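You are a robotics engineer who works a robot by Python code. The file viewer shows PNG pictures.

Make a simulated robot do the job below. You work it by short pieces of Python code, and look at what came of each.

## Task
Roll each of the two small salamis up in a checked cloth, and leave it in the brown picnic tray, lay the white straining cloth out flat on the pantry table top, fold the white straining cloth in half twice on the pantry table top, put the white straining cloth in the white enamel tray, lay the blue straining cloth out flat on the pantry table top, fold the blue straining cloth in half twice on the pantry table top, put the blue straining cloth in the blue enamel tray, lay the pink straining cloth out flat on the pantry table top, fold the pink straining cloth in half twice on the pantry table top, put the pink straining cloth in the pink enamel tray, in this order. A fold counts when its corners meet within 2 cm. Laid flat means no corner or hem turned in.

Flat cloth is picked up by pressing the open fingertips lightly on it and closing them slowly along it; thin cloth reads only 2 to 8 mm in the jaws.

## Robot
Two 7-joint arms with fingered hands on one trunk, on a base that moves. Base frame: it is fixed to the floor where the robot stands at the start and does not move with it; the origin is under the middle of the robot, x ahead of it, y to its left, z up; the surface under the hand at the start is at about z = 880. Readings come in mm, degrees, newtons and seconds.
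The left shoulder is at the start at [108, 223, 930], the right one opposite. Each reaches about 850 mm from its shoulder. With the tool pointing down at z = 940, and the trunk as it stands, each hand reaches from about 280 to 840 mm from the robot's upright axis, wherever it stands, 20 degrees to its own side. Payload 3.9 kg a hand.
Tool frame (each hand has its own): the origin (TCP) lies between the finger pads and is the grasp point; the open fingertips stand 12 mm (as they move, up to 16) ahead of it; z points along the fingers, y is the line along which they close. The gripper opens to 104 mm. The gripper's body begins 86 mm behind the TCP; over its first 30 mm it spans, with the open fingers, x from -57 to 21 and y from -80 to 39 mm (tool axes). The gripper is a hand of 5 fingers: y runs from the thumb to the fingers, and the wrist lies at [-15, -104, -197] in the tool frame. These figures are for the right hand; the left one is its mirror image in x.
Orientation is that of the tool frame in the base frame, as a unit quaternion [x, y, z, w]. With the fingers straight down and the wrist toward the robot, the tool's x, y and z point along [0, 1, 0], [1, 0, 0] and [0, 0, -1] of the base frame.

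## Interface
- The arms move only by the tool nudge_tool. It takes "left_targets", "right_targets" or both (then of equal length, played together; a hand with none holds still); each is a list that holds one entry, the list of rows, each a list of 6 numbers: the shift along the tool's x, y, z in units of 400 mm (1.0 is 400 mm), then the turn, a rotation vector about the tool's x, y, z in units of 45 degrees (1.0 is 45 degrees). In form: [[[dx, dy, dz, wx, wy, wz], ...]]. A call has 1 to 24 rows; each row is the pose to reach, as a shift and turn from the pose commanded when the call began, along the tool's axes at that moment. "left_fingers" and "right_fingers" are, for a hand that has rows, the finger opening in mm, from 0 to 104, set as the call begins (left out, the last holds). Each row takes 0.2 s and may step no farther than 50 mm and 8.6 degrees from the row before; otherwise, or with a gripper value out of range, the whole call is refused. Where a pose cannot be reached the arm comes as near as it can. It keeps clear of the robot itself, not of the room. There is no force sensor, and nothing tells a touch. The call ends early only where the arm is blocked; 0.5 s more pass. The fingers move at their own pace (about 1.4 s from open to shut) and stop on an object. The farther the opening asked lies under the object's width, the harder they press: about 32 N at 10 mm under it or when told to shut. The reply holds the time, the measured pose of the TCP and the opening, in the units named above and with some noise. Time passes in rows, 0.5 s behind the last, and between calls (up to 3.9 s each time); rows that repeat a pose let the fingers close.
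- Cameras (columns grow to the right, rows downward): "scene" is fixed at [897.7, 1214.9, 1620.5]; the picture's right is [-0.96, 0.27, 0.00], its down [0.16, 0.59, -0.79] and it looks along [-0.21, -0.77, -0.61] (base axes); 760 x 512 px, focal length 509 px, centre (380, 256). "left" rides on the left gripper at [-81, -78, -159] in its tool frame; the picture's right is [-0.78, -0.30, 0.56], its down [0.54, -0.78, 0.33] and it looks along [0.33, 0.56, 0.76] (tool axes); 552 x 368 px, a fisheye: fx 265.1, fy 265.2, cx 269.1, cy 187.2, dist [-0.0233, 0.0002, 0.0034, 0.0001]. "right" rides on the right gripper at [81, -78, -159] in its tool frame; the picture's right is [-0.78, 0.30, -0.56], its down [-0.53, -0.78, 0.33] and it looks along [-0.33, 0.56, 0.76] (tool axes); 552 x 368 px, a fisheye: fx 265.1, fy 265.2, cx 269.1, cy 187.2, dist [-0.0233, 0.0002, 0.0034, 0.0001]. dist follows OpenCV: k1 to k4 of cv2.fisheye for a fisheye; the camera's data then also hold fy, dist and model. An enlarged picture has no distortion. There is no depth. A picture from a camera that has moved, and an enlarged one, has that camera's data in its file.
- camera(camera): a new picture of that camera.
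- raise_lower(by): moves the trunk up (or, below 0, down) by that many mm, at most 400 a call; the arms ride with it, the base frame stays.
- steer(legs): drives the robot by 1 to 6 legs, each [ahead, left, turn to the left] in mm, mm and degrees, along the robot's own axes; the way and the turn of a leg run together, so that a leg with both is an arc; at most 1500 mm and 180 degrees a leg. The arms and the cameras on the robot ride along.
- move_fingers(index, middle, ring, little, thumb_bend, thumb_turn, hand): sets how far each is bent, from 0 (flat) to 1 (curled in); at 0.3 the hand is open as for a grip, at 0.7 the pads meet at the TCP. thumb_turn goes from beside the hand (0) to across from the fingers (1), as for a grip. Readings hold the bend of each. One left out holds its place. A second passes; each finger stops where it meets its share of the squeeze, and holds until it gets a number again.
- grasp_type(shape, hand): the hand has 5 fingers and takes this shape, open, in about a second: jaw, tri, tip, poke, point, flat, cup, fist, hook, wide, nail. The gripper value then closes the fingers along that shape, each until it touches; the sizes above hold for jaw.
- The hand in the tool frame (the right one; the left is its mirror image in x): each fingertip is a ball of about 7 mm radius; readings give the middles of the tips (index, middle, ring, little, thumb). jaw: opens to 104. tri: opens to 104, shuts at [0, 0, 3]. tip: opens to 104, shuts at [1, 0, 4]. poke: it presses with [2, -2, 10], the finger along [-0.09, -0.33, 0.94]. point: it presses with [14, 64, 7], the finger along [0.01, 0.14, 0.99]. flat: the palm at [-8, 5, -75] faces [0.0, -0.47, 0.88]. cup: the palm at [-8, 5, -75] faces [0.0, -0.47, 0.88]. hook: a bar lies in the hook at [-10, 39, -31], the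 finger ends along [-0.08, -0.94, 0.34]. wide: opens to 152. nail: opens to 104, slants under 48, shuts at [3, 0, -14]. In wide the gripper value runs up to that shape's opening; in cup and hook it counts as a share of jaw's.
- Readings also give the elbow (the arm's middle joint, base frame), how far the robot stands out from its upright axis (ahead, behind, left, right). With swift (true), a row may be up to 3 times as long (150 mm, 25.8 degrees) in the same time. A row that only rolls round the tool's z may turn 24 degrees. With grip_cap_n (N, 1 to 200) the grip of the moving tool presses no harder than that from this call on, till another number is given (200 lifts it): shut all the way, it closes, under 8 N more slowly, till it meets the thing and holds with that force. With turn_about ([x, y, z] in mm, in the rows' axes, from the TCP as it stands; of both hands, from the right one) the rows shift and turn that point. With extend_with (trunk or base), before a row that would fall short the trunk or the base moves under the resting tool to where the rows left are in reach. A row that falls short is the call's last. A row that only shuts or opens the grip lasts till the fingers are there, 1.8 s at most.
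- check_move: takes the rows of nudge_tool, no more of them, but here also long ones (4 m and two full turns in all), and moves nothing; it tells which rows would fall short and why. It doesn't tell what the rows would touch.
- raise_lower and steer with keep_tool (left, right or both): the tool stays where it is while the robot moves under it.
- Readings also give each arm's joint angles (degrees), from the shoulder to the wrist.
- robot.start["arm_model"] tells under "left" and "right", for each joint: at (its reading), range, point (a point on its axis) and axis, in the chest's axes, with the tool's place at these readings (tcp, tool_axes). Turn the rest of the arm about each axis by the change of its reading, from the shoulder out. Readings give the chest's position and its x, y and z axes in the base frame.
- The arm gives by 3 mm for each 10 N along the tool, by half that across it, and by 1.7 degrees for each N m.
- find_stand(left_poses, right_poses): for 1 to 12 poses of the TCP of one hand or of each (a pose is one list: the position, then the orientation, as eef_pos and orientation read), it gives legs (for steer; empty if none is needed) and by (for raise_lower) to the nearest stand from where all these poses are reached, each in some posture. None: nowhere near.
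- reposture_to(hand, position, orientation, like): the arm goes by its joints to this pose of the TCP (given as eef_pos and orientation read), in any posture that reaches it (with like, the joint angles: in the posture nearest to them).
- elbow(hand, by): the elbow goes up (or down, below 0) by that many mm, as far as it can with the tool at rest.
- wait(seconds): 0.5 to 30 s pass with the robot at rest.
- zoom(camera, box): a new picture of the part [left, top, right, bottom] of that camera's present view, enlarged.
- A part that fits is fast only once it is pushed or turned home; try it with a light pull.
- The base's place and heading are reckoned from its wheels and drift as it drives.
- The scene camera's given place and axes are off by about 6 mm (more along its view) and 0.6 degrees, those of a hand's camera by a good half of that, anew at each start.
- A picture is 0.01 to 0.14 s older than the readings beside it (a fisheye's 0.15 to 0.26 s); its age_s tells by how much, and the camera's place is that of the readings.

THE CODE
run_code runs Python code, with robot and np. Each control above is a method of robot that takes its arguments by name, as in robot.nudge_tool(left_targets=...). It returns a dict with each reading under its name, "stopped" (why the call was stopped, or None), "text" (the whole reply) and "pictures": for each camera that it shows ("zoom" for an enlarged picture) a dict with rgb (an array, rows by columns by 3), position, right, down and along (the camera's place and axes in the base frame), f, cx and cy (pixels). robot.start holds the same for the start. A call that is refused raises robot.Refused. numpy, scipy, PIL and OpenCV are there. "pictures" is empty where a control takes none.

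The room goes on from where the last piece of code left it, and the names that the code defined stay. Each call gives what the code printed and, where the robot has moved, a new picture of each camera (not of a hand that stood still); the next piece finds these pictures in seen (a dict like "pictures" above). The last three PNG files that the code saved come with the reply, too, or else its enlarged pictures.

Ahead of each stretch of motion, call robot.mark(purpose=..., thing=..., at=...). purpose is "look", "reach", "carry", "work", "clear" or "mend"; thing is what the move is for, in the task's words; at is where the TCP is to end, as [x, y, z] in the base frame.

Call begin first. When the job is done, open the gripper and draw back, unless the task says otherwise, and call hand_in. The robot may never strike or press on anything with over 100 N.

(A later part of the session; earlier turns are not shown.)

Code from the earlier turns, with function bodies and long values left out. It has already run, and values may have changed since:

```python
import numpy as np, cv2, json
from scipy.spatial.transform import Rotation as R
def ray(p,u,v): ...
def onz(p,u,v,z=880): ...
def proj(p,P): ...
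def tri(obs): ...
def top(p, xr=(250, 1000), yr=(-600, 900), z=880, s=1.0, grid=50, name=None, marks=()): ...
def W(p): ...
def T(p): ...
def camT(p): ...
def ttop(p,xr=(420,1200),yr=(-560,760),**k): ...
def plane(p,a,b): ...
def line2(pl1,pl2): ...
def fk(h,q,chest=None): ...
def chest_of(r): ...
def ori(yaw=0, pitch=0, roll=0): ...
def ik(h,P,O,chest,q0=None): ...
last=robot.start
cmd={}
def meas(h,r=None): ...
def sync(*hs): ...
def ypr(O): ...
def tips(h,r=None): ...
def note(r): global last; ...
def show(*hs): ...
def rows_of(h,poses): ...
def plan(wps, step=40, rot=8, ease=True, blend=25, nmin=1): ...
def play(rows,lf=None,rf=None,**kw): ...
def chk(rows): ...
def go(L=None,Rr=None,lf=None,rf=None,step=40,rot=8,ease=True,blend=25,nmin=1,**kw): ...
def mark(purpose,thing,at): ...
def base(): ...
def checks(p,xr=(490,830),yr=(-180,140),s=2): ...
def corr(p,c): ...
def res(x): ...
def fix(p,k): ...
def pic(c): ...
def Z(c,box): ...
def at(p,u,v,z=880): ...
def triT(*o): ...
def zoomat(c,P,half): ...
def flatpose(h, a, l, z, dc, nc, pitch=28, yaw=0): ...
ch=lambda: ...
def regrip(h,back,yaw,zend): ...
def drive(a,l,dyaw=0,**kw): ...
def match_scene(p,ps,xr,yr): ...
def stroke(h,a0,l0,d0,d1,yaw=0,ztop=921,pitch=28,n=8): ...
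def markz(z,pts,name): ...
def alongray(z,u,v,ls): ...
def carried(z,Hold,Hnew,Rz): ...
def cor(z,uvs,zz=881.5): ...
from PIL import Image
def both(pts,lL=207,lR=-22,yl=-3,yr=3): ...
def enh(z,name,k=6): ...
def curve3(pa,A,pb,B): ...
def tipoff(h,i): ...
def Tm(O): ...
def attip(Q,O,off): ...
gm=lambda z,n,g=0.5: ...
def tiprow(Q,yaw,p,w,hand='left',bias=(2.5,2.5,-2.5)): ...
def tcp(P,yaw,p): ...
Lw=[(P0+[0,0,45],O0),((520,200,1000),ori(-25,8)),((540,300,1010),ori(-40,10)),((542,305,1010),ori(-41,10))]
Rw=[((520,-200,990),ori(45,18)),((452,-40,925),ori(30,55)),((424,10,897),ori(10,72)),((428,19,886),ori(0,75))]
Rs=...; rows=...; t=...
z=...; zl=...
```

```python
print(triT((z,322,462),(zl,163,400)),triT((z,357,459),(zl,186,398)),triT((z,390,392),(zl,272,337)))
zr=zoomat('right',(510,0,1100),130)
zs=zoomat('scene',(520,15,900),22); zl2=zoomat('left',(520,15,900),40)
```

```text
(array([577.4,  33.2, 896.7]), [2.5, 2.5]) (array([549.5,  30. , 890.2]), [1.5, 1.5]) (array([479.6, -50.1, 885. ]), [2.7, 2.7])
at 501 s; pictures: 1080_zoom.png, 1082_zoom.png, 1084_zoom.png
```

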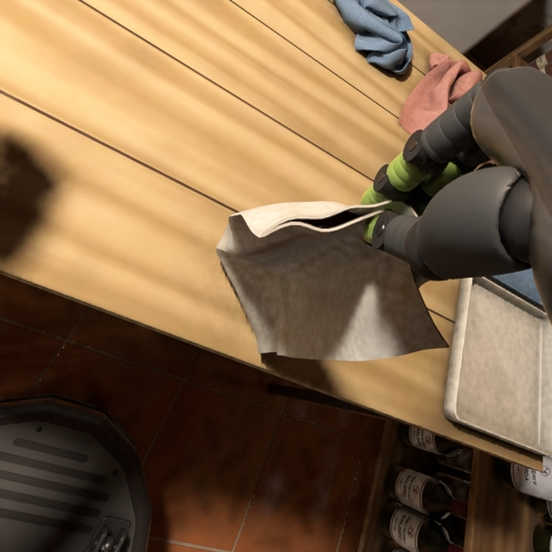

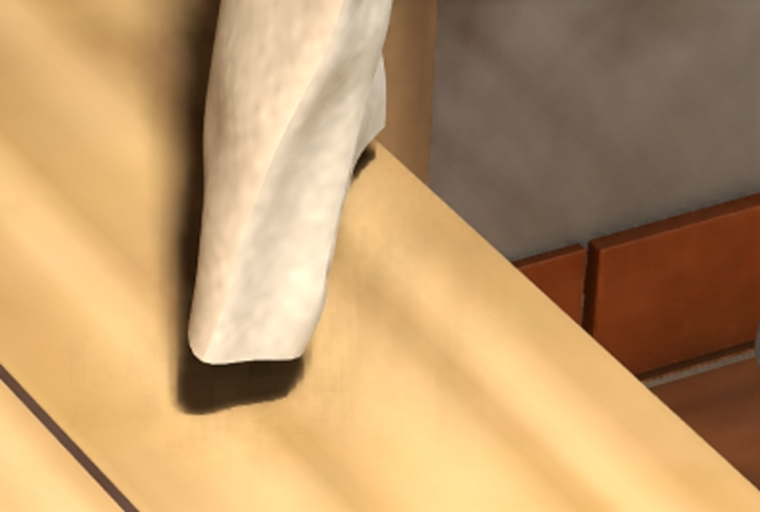

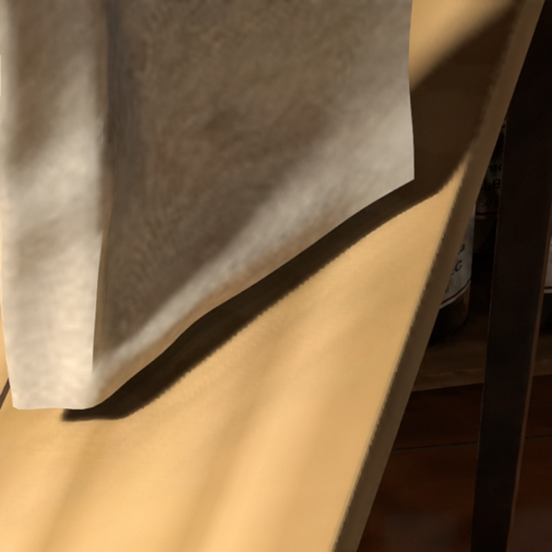

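```python
print(last['right_bend'])
r=note(robot.move_fingers(ring=0.5,little=0.5,hand='right')); print(r['right_bend'], r['stopped'])
print(tips('right').round(1))
zr=zoomat('right',(510,0,1100),130)
z=zoomat('scene',(530,15,1030),65); zl=zoomat('left',(530,15,980),110)
```

```text
[0.69, 0.71, 0.72, 0.72, 0.7, 1.0]
[0.69, 0.71, 0.67, 0.62, 0.7, 1.0] None
[[ 534.1   14.5 1164.3]
 [ 532.7   -2.9 1166.7]
 [ 540.5  -17.5 1170.1]
 [ 546.2  -36.6 1179.5]
 [ 522.3    7.4 1166.7]]
at 504 s; pictures: scene, 1087_zoom.png, 1089_zoom.png, 1091_zoom.png
```

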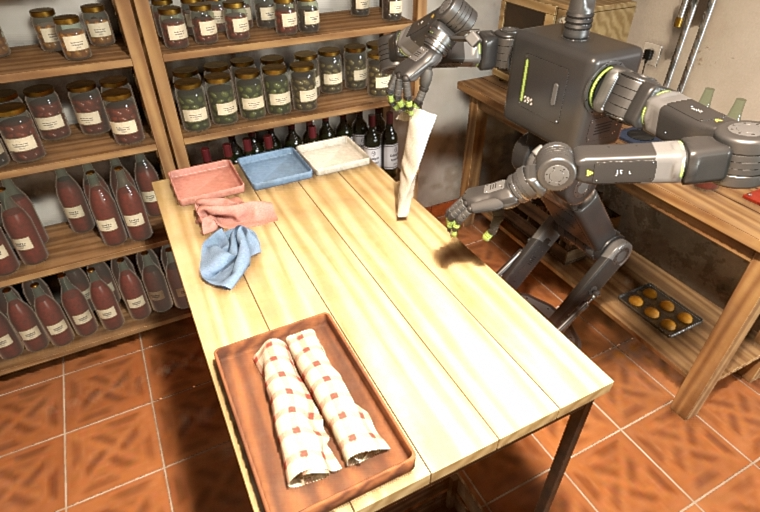

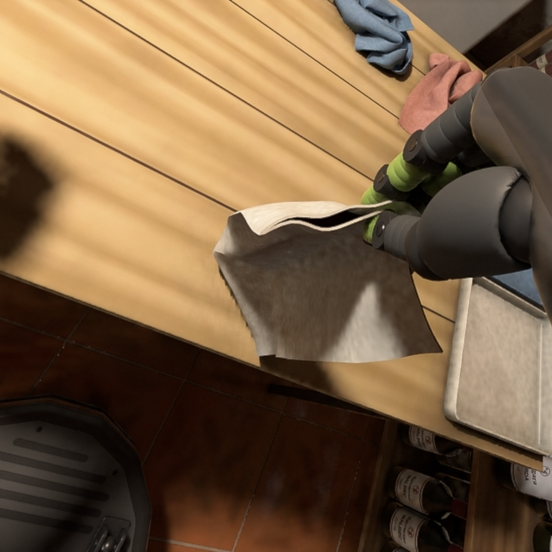

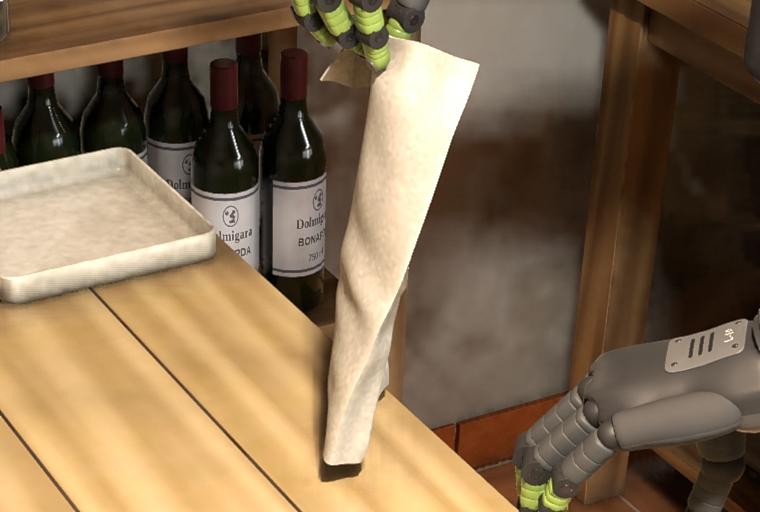

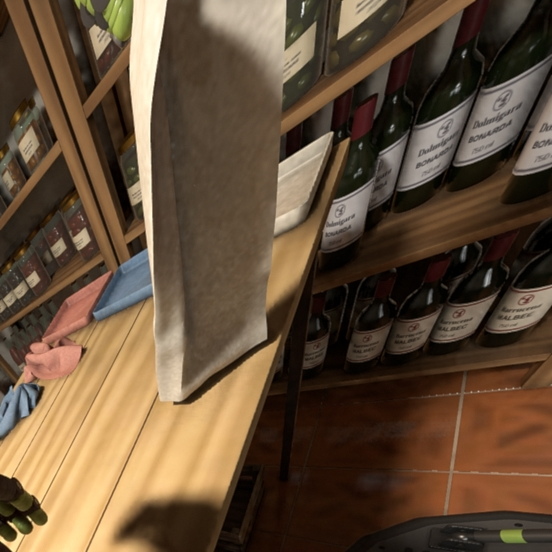

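```python
Rs=[((560,17,1150),ori(-8,3)),((620,19,1085),ori(-6,0)),((695,19,1005),ori(-3,-4)),((770,19,945),ori(0,-8))]
rows=plan({'right':Rs},22,7,True,15); t=chk(rows).split('\n')[0]; print(t[:200])
if t.startswith('every'):
    mark('mend','white straining cloth',Rs[-1][0])
    play(rows); show('right')
    z=zoomat('scene',(650,15,900),55)
    zl=zoomat('left',(650,15,900),80)
    zr=zoomat('right',(680,15,890),150)
```

```text
every row is in reach
right P [769.6  11.7 945.4] ypr [-0.5 -8.   0.4] err [-0.4 -7.3  0.4] w 0.1 elb [ 429. -160. 1165.] q [82, 0, -78, 35, 58, -66, 39]
at 508 s; pictures: scene, right, 1096_zoom.png, 1098_zoom.png, 1100_zoom.png
```

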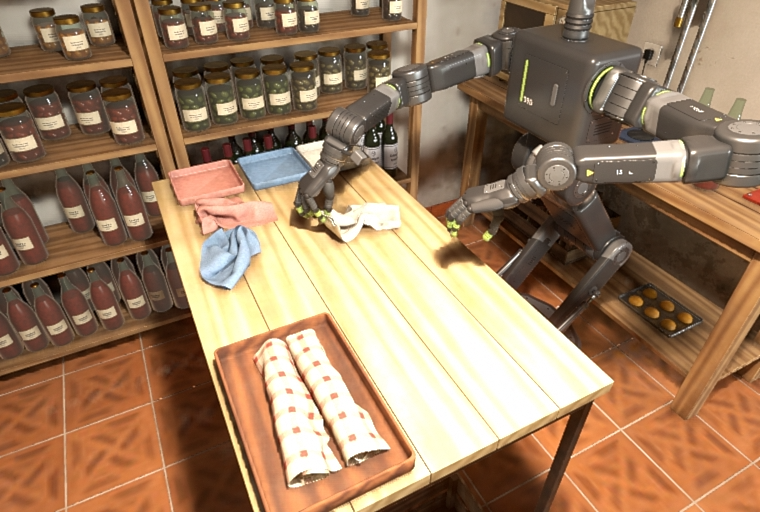

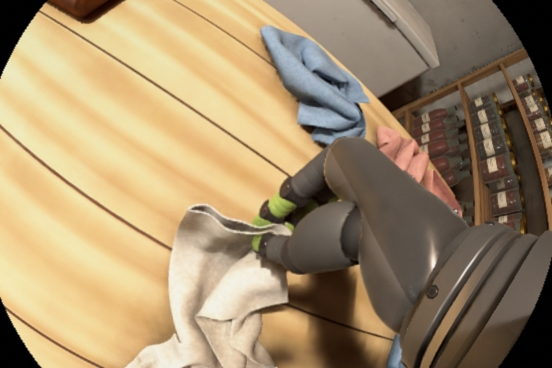

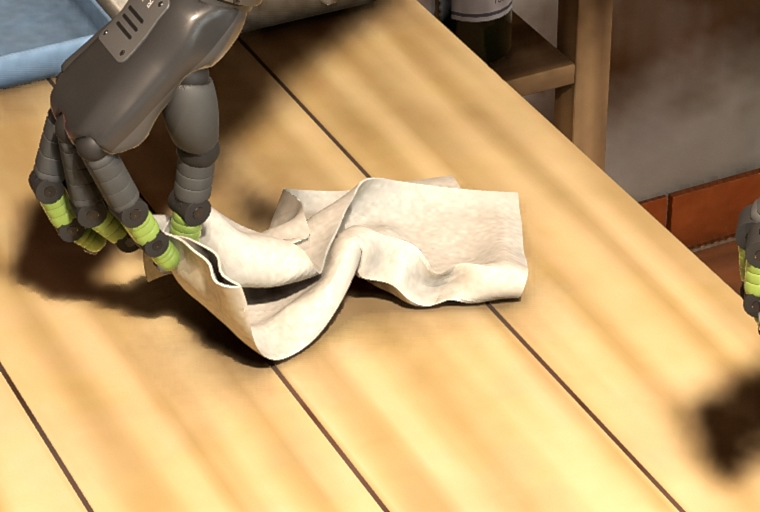

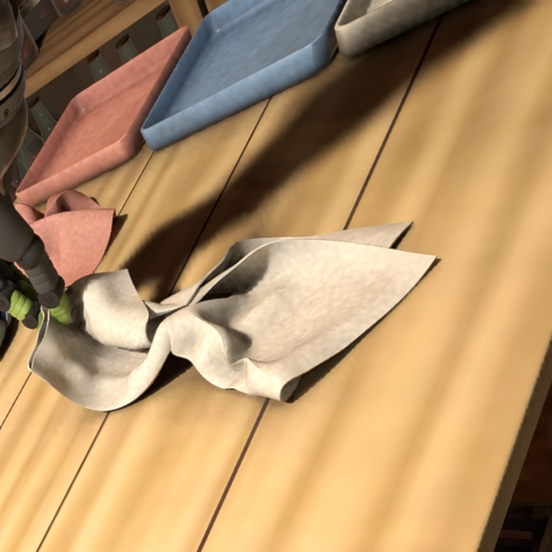

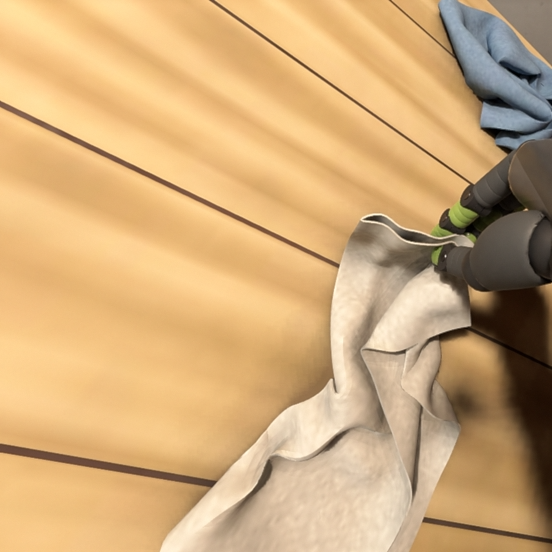

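```python
Rs=[((690,22,990),ori(0,15)),((580,24,975),ori(0,45)),((500,24,925),ori(0,65)),((458,24,884),ori(0,75))]
rows=plan({'right':Rs},26,7,True,15); t=chk(rows).split('\n')[0]; print(t[:200])
if t.startswith('every'):
    mark('mend','white straining cloth',Rs[-1][0])
    play(rows); show('right')
    z=zoomat('scene',(520,15,890),45)
    zl=zoomat('left',(510,15,890),65)
    zr=zoomat('right',(465,20,885),130)
```

```text
every row is in reach
right P [455.9  20.8 885.3] ypr [-0.3 75.1  0.2] err [-2.1 -3.2  1.3] w 0.1 elb [ 276. -272.  944.] q [34, 20, -108, 99, -81, -106, 103]
at 511 s; pictures: scene, right, 1105_zoom.png, 1107_zoom.png, 1109_zoom.png
```

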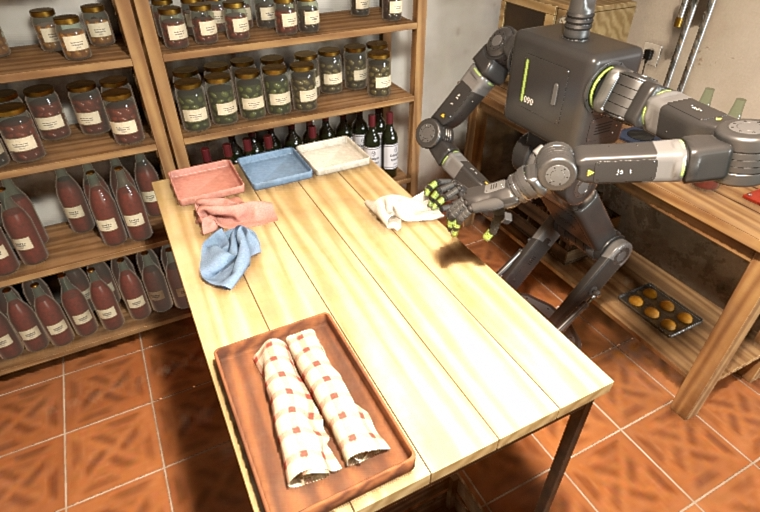

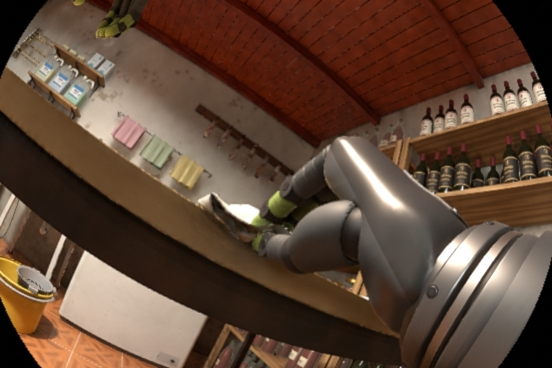

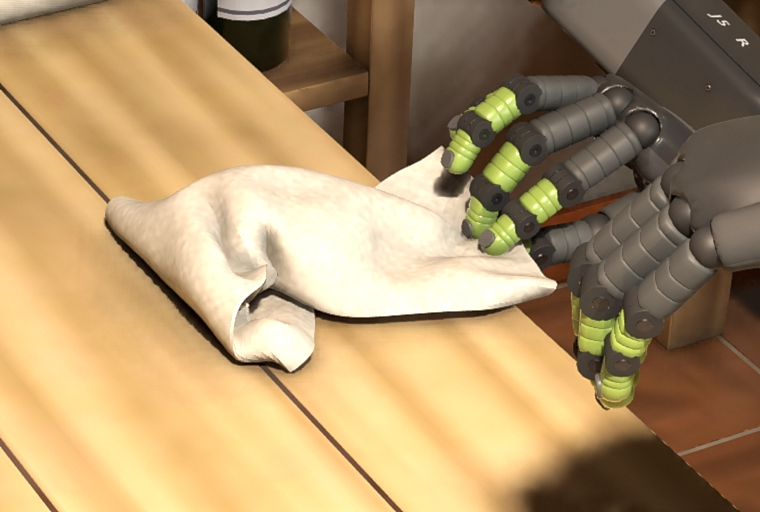

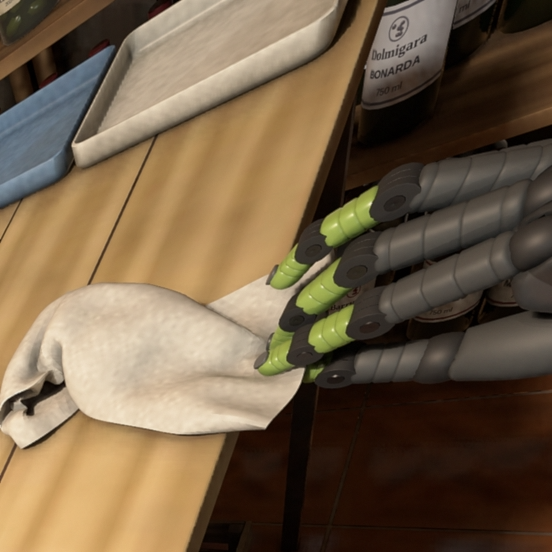

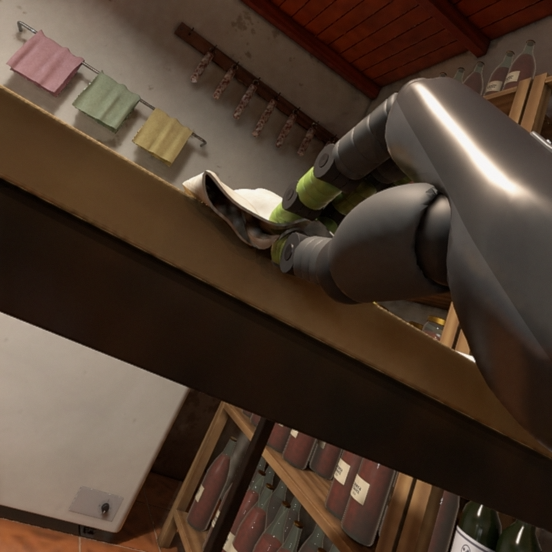

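```python
mark('mend','white straining cloth',(412,-75,890))
go(Rr=[((457,24,882),ori(0,75))],rf=38,nmin=3)
P0,O0=cmd['left']
rows=plan({'right':[((420,20,889),ori(3,75)),((408,-30,890),ori(20,75)),((412,-75,890),ori(38,75))]},25,7,True,10); t=chk(rows).split('\n')[0]; print(t[:200])
if t.startswith('every'):
    play(rows); show('right')
    z=zoomat('scene',(490,10,885),38)
    zl=zoomat('left',(480,10,885),55)
    zr=zoomat('right',(465,0,880),90)
```

```text
every row is in reach
right P [410.4 -79.  890.7] ypr [37.7 74.9  0.1] err [-1.6 -4.   0.7] w 37.9 elb [ 226. -443. 1050.] q [39, 56, -112, 109, -109, -76, 144]
at 515 s; pictures: scene, right, 1115_zoom.png, 1117_zoom.png, 1119_zoom.png
```

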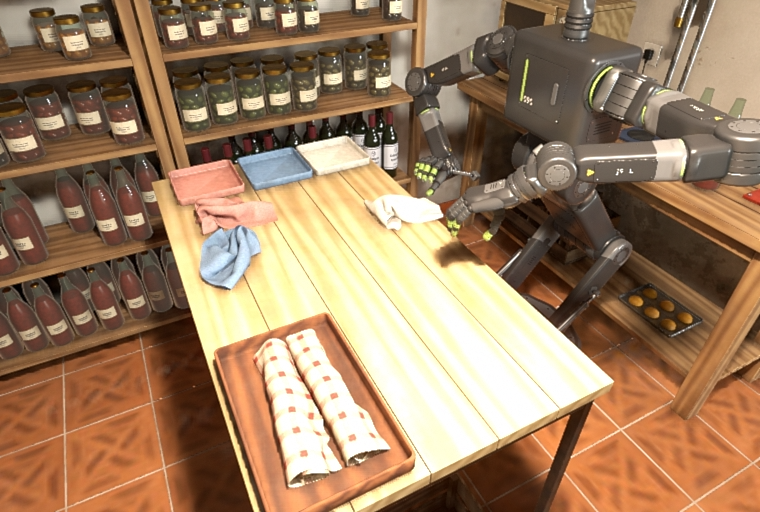

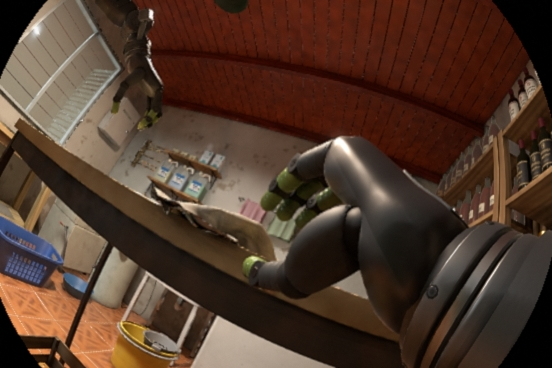

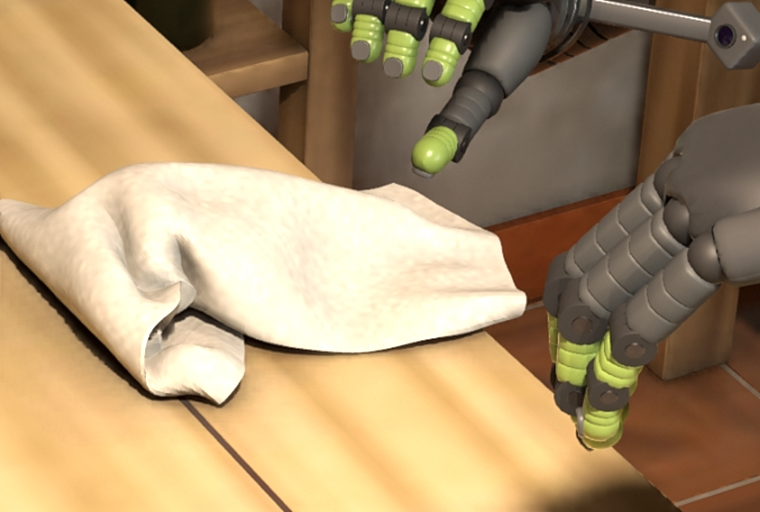

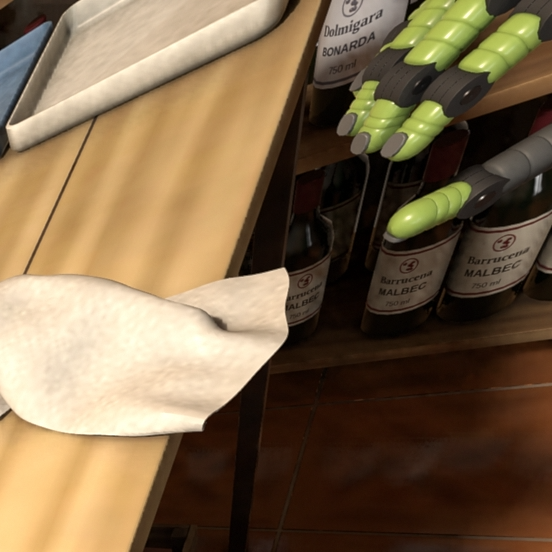

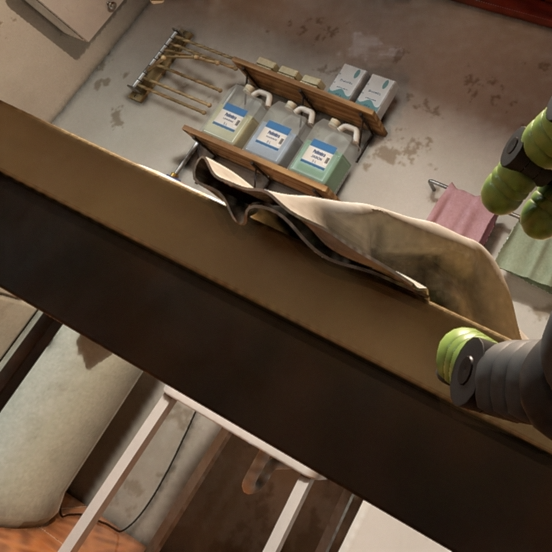

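```python
print('right',triT((z,392,183),(zl,284,267),(zr,428,293)),'left',triT((z,524,312),(zl,203,430),(zr,198,160)))
zr2=zoomat('right',(450,-25,880),32); gm(zr2,'a.png',0.7)
zl2=zoomat('left',(455,-25,880),18)
```

```text
right (array([449.3, -50.8, 877.1]), [1.7, 1.5, 3.1]) left (array([459.9,  71.5, 887.2]), [2.1, 2.1, 2.7])
at 515 s; pictures: a.png
```

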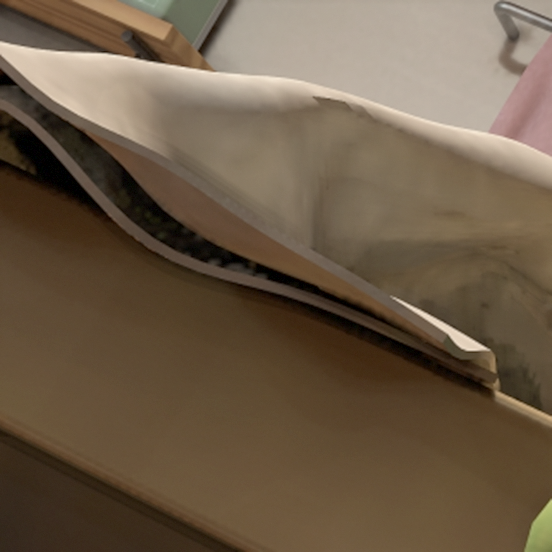

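```python
Image.fromarray(zl2['rgb']).save('b.png'); zs=zoomat('scene',(458,-35,880),14); Image.fromarray(zs['rgb']).save('s.png')
for zz in (876,878,880,882): print(zz,at(zr2,497,378,zz).round(1),at(zr2,455,352,zz).round(1))
```

```text
876 [427.6 -60.5 876. ] [422.6 -57.  876. ]
878 [446.8 -54.6 878. ] [441.3 -50.7 878. ]
880 [466.  -48.7 880. ] [460.  -44.5 880. ]
882 [485.2 -42.8 882. ] [478.7 -38.3 882. ]
at 515 s; pictures: b.png, s.png
```

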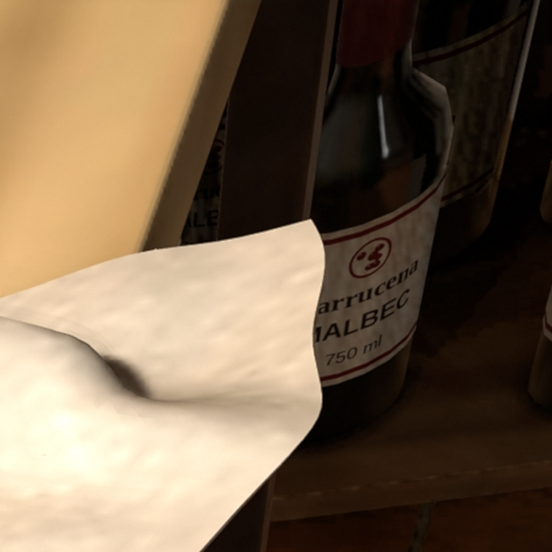

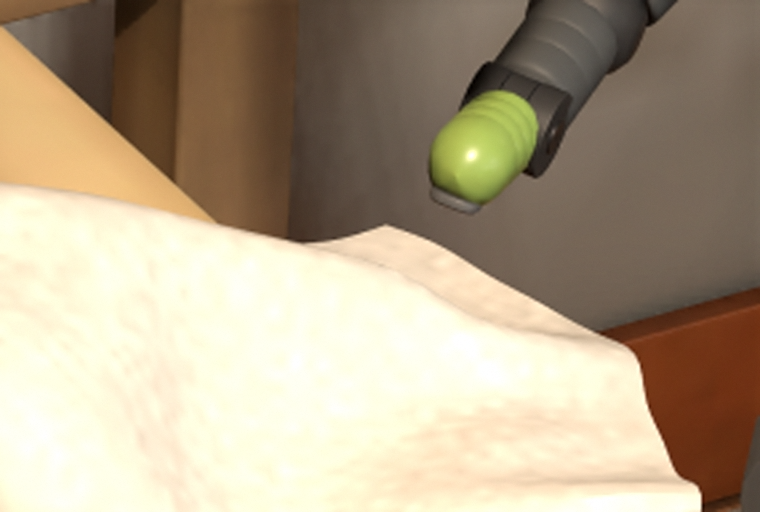

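```python
mark('mend','white straining cloth',(459,-39,877))
go(Rr=[((436,-57,881),ori(38,75)),((459.5,-39,877),ori(38,75))],rf=34,step=18,blend=5)
go(Rr=[cmd['right']],rf=0,nmin=4,grip_cap_n=16)
show('right'); print(tips('right').round(1))
zl=zoomat('left',(460,-30,880),30)
zr=zoomat('right',(460,-35,878),70)
for Rs in [[((500,-40,940),ori(30,55)),((570,-50,1080),ori(20,25)),((600,-60,1330),ori(10,10))]]:
    rows=plan({'right':Rs},40,8,True,20); print(chk(rows).split('\n')[0][:250])
```

```text
right P [457.7 -42.8 878.2] ypr [37.7 75.1 -0.1] err [-1.8 -3.8  1.2] w 0.0 elb [ 255. -411. 1031.] q [42, 48, -110, 103, -104, -74, 145]
[[460.2 -38.  880.8]
 [469.9 -48.2 883.1]
 [475.9 -63.2 885.6]
 [474.8 -82.5 885.6]
 [463.1 -48.5 877.5]]
every row is in reach
at 520 s; pictures: scene, right, 1130_zoom.png, 1132_zoom.png
```

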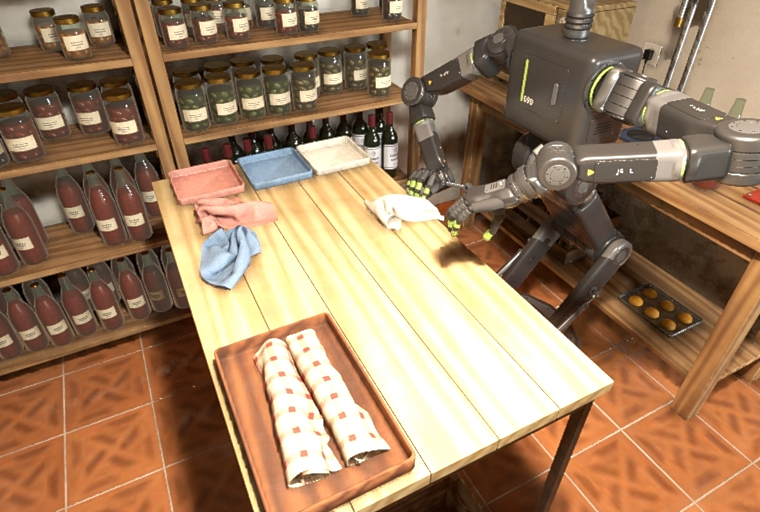

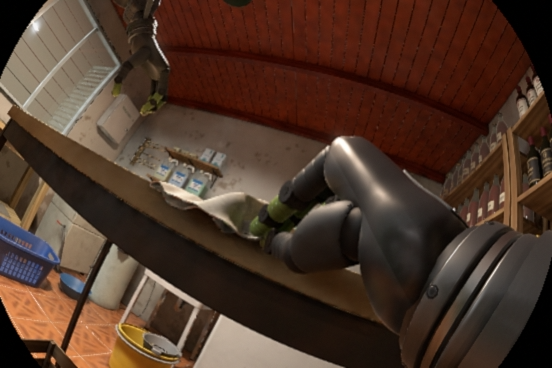

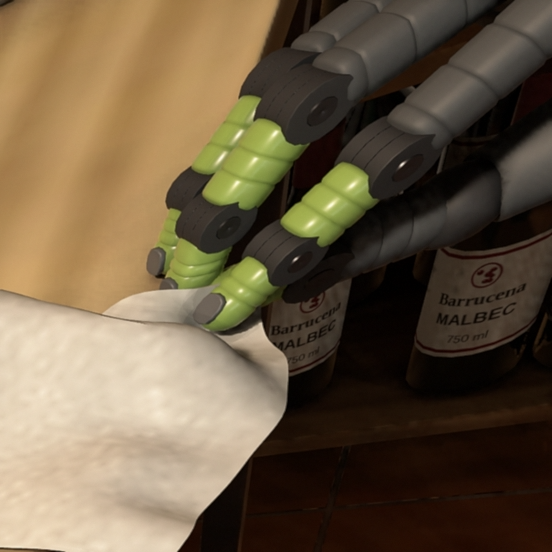

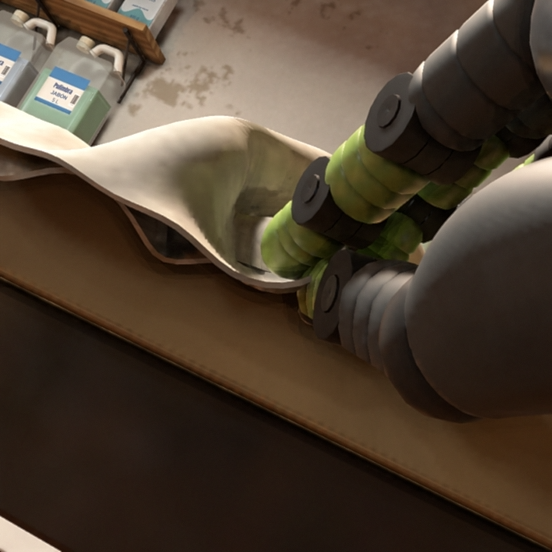

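```python
go(Rr=[((462,-39,895),ori(38,73)),((500,-40,945),ori(30,55))],step=16,blend=8)
show('right'); print(tips('right').round(1))
zl=zoomat('left',(490,-20,910),50)
zr=zoomat('right',(500,-35,935),100)
```

```text
right P [499.5 -43.3 945. ] ypr [29.5 54.9  0.2] err [-0.5 -3.3  0. ] w 0.0 elb [ 260. -442. 1085.] q [53, 56, -103, 128, -62, -56, 115]
[[500.4 -35.1 944.2]
 [511.1 -48.1 949.2]
 [514.7 -65.6 948.5]
 [512.5 -83.8 954.3]
 [500.5 -46.8 942.9]]
at 522 s; pictures: scene, right, 1137_zoom.png, 1139_zoom.png
```

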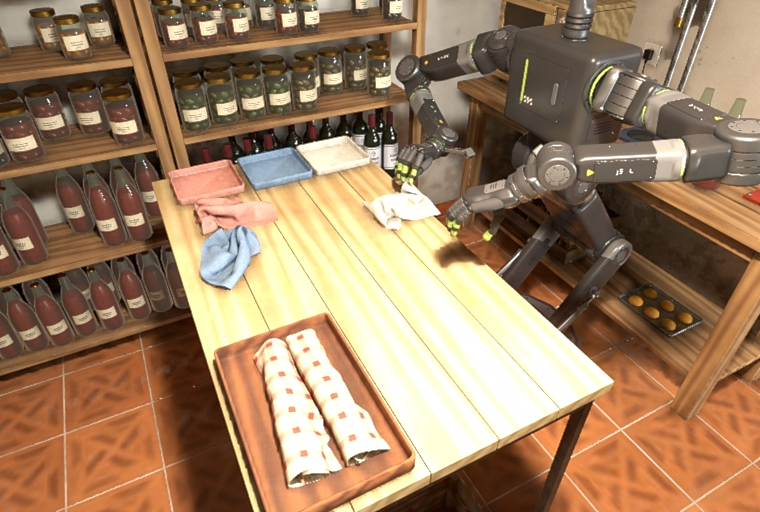

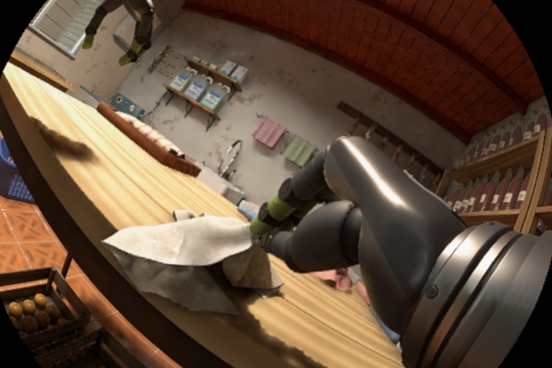

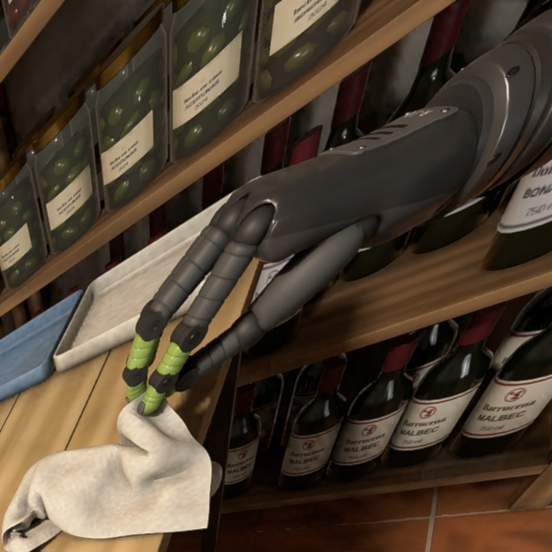

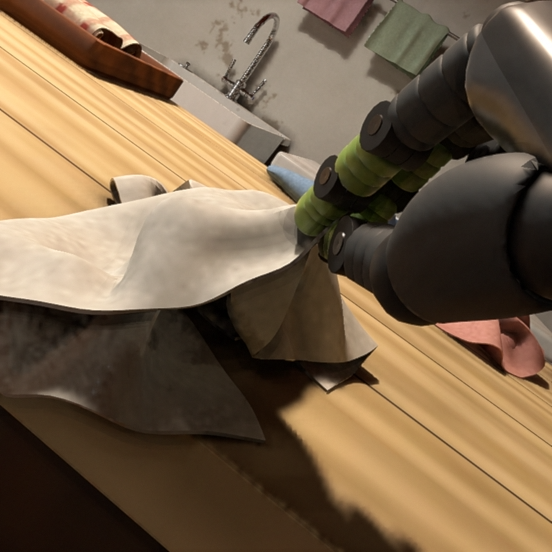

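```python
Rs=[((590,-50,1080),ori(20,25)),((620,-60,1330),ori(10,10))]
rows=plan({'right':Rs},32,8,True,25); t=chk(rows).split('\n')[0]; print(t[:200])
if t.startswith('every'):
    mark('mend','white straining cloth',Rs[-1][0])
    play(rows); show('right')
    z=zoomat('scene',(620,-60,1130),90)
    zl=zoomat('left',(620,-60,1080),130)
    zr=zoomat('right',(620,-60,1150),110)
```

```text
every row is in reach
right P [ 620.3  -66.1 1328.8] ypr [ 9.8  9.9 -0. ] err [ 0.3 -6.1 -1.2] w 0.0 elb [ 344. -338. 1375.] q [126, 32, -85, 86, 84, -82, 47]
at 527 s; pictures: scene, right, 1144_zoom.png, 1146_zoom.png, 1148_zoom.png
```

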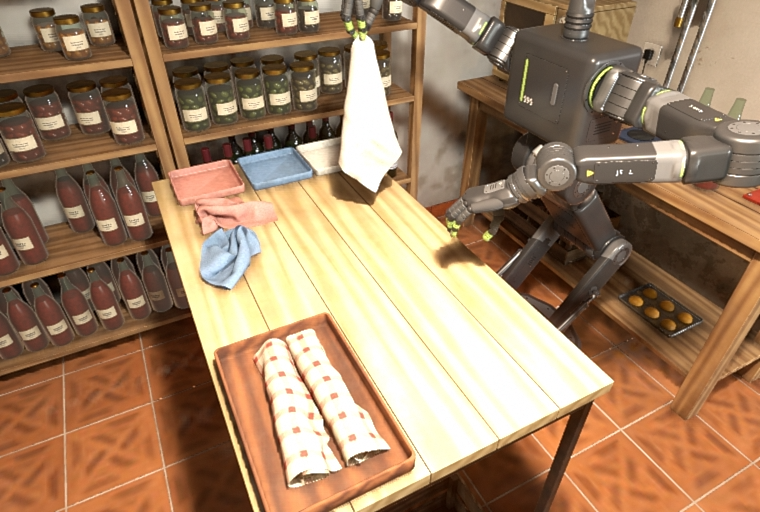

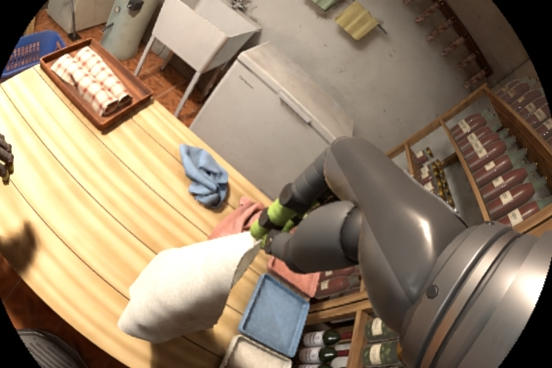

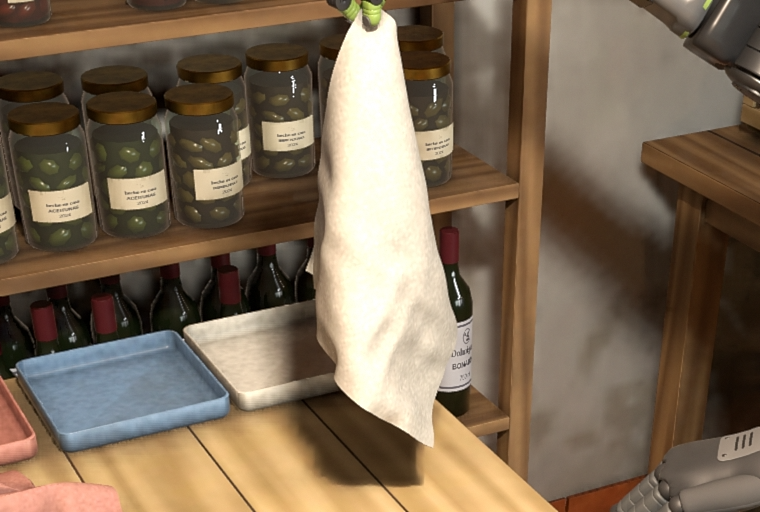

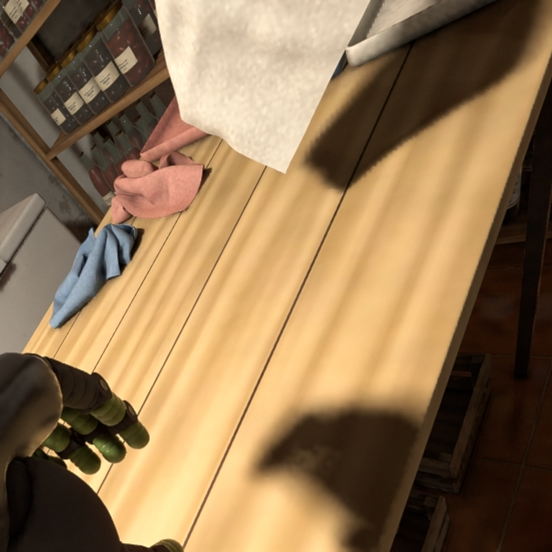

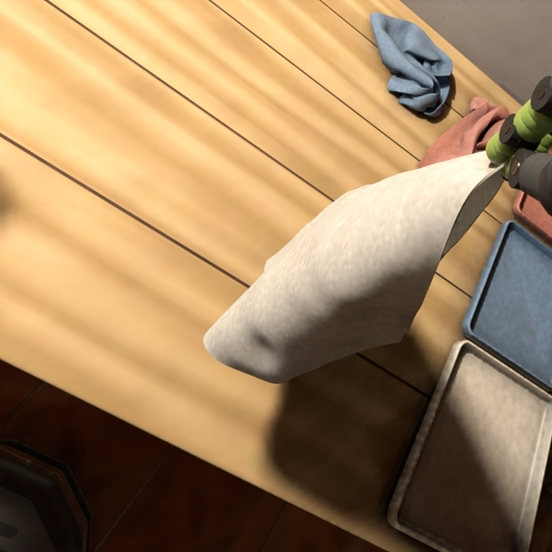

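```python
Pin=tips('right')[[0,4]].mean(0); print(Pin)
def atdist(p,u,v,C,ds):
    out=[]
    zs_=np.arange(1300,900,-1.); pts=np.array([at(p,u,v,zz) for zz in zs_]); d=np.linalg.norm(pts-C,axis=1)
    i0=d.argmin()
    for D in ds:
        i=i0+np.abs(d[i0:]-D).argmin(); out.append(pts[i])
    return np.array(out).round(1)
print('near corner',atdist(zr,403,341,Pin,(245,258)))
print('near bulge',atdist(zr,207,345,Pin,(280,300,320)))
print('bottom',triT((z,434,446),(zl,285,172)))
for l in (-60,-100,-140,-180): print(l,[p.round(0) for p in alongray(z,307,271,[l])] if False else '')
zs_=np.arange(1150,1000,-10.)
for zz in zs_: 
    p=at(z,307,271,zz); print(p.round(0),np.linalg.norm(p-Pin).round(0))
```

```text
[ 619.9806313   -65.38212771 1326.28270449]
near corner [[ 587.5 -146.8 1098. ]
 [ 590.4 -151.7 1085. ]]
near bulge [[ 529.1  -27.3 1064. ]
 [ 530.5  -28.5 1042. ]
 [ 531.9  -29.7 1021. ]]
bottom (array([602.6,  11.4, 971. ]), [5.7, 5.7])
-60 
-100 
-140 
-180 
[ 706.  -15. 1150.] 202.0
[ 697.  -37. 1140.] 203.0
[ 688.  -59. 1130.] 208.0
[ 679.  -81. 1120.] 215.0
[ 670. -102. 1110.] 225.0
[ 661. -124. 1100.] 237.0
[ 653. -146. 1090.] 252.0
[ 644. -168. 1080.] 268.0
[ 635. -190. 1070.] 285.0
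[ 626. -212. 1060.] 304.0
[ 617. -234. 1050.] 324.0
[ 608. -256. 1040.] 344.0
[ 599. -277. 1030.] 365.0
[ 591. -299. 1020.] 387.0
[ 582. -321. 1010.] 409.0
at 527 s; pictures: none, as the robot has not moved
```

```python
P0,O0=cmd['right']; ax=O0@np.array([15,104,197.]); ax/=np.linalg.norm(ax)
def rolled(deg): return R.from_rotvec(-ax*np.radians(deg)).as_matrix()@O0
Rs=[((625,-65,1332),rolled(60)),((632,-70,1335),rolled(120)),((640,-75,1338),rolled(178))]
Ls=[((550,280,1030),ori(-32,8,-35)),((560,230,1055),ori(-22,4,-75)),((570,160,1075),ori(-14,0,-108))]
rows=plan({'right':Rs,'left':Ls},32,8.3,True,10); t=chk(rows).split('\n')[0]; print(t[:300], len(rows['left']))
print(rolled(178).round(2))
for h,(P,O) in (('right',Rs[-1]),('left',Ls[-1]),('left',((605,0,1090),ori(-14,0,-113)))):
    q,e,el=ik(h,np.array(P,float),O,ch(),np.array(last[h+'_joint angles'],float)); print(h,q.round(),round(e,1),el.round())
```

```text
every row is in reach 23
[[ 0.23 -0.42  0.88]
 [-0.97  0.02  0.26]
 [-0.13 -0.91 -0.41]]
right [ 119.   30.  -76.   80.   96.  -95. -136.] 0.0 [ 363. -327. 1355.]
left [ 30.  44. -37.  91. 162. -41.  -4.] 0.0 [ 236.  485. 1006.]
left [ 38.  22. -46.  84. 156. -27.  -5.] 0.0 [304. 375. 974.]
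at 531 s; pictures: scene
```

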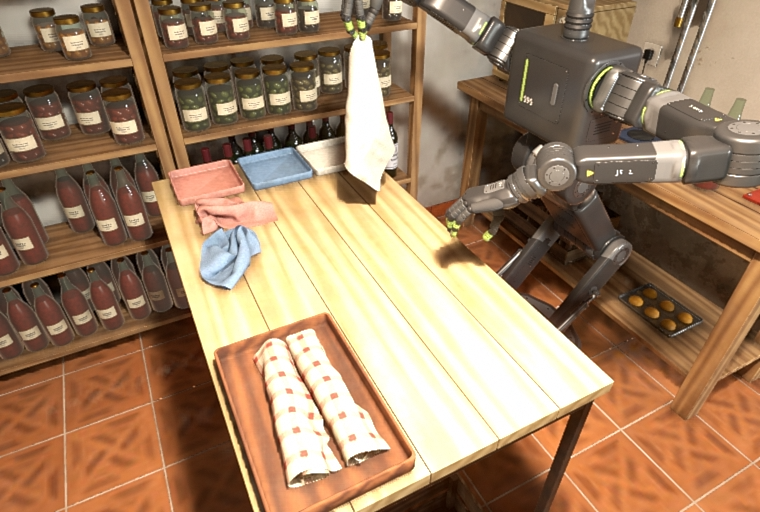

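```python
mark('reach','white straining cloth',Ls[-1][0])
play(rows,lf=34); show('left','right')
z=zoomat('scene',(630,-30,1130),90)
zl=zoomat('left',(620,-10,1100),110)
zr=zoomat('right',(630,-40,1130),110)
```

```text
left P [ 574.3  160.2 1074.7] ypr [ 165.7 -179.8  -72.5] err [ 4.3  0.2 -0.3] w 33.8 elb [ 236.  490. 1007.] q [30, 45, -37, 92, 161, -40, -4]
right P [ 638.9  -82.7 1338.7] ypr [-167.4  -65.8   -7.4] err [-1.1 -7.7  0.7] w 0.0 elb [ 354. -334. 1362.] q [122, 31, -80, 81, 99, -93, -136]
at 539 s; pictures: scene, right, left, 1154_zoom.png, 1156_zoom.png, 1158_zoom.png
```

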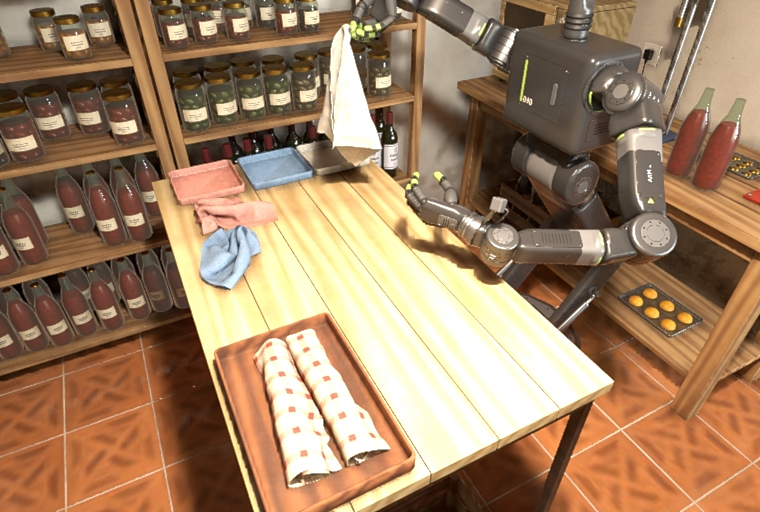

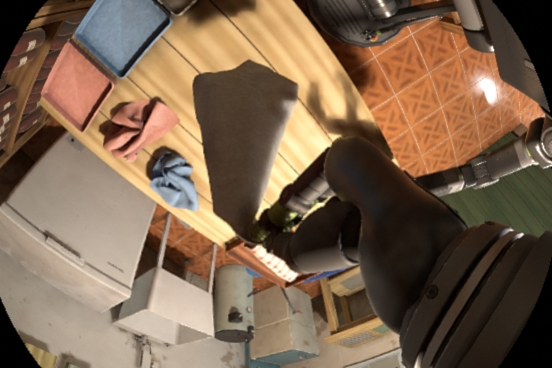

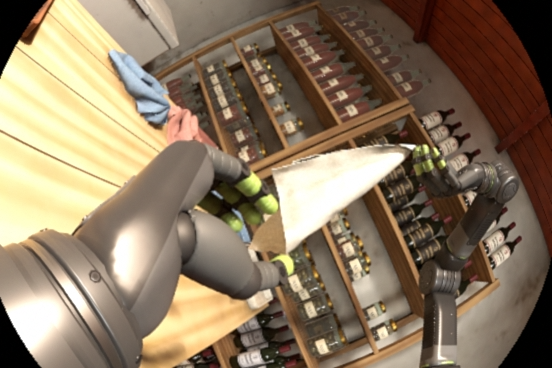

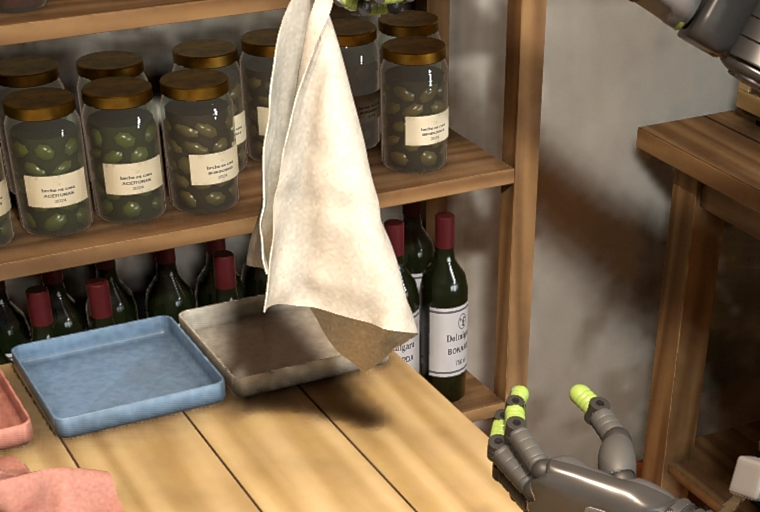

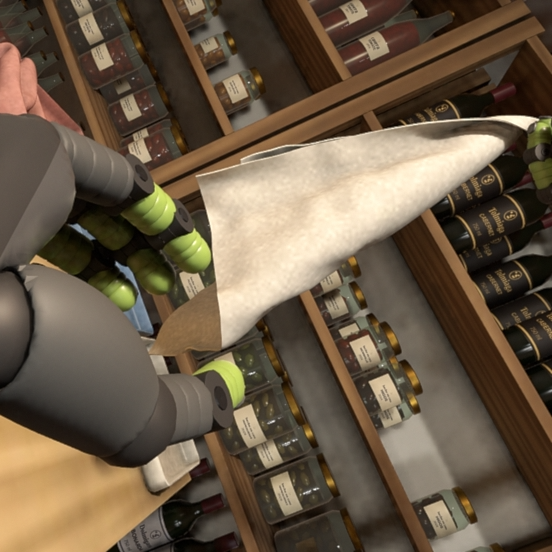

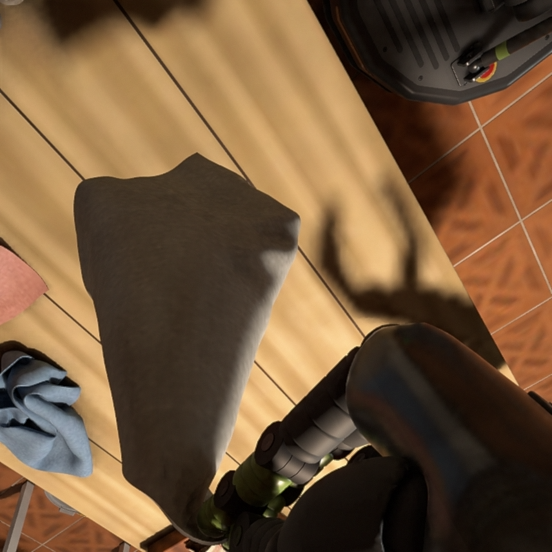

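```python
z=zoomat('scene',(650,-20,1120),50); zl=zoomat('left',(650,-20,1110),62)
```

```text
at 539 s; pictures: 1161_zoom.png, 1163_zoom.png
```

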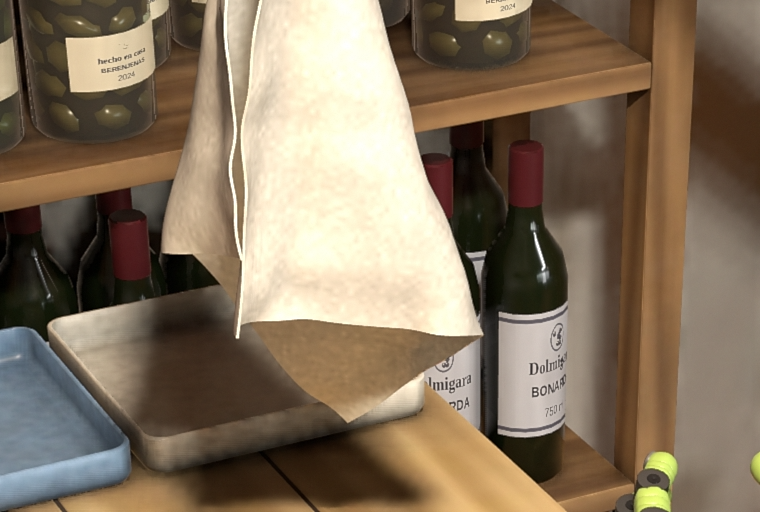

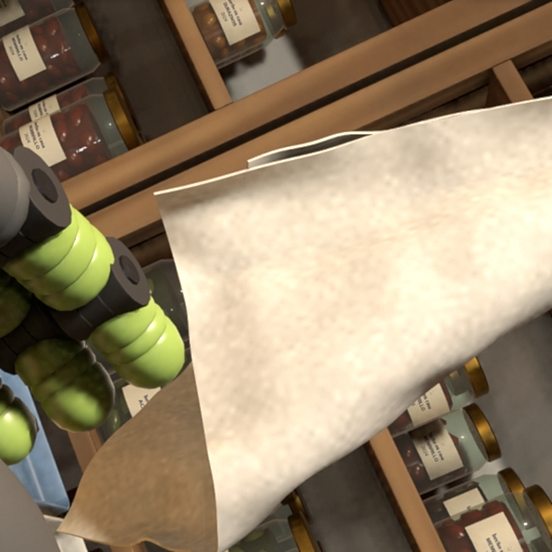

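```python
show('left','right')
print(triT((z,238,337),(zl,155,193)))
print(triT((z,481,336),(zl,218,548)))
print(triT((z,241,258),(zl,249,162)))
print(triT((z,349,421),(zl,58,531)))
```

```text
left P [ 574.3  160.2 1074.7] ypr [ 165.7 -179.8  -72.5] err [ 4.3  0.2 -0.3] w 33.8 elb [ 236.  490. 1007.] q [30, 45, -37, 92, 161, -40, -4]
right P [ 638.9  -82.7 1338.7] ypr [-167.4  -65.8   -7.4] err [-1.1 -7.7  0.7] w 0.0 elb [ 354. -334. 1362.] q [122, 31, -80, 81, 99, -93, -136]
(array([ 709.5,  -50.2, 1082.2]), [2.5, 2.5])
(array([ 576.7,  -58.7, 1051.3]), [3.3, 3.3])
(array([ 705.2,  -50.8, 1120.6]), [2.6, 2.6])
(array([ 616.6, -136.2,  977.7]), [2.7, 2.7])
at 539 s; pictures: none, as the robot has not moved
```

```python
s=pic('scene'); Image.fromarray(s['rgb']).save('s.png')
z=zoomat('scene',np.array([640,-70,1150.]),75); gm(z,'z.png',0.8)
l=pic('left'); Image.fromarray(l['rgb']).resize((1104,736)).save('l.png')
```

```text
at 539 s; pictures: s.png, z.png, l.png
```

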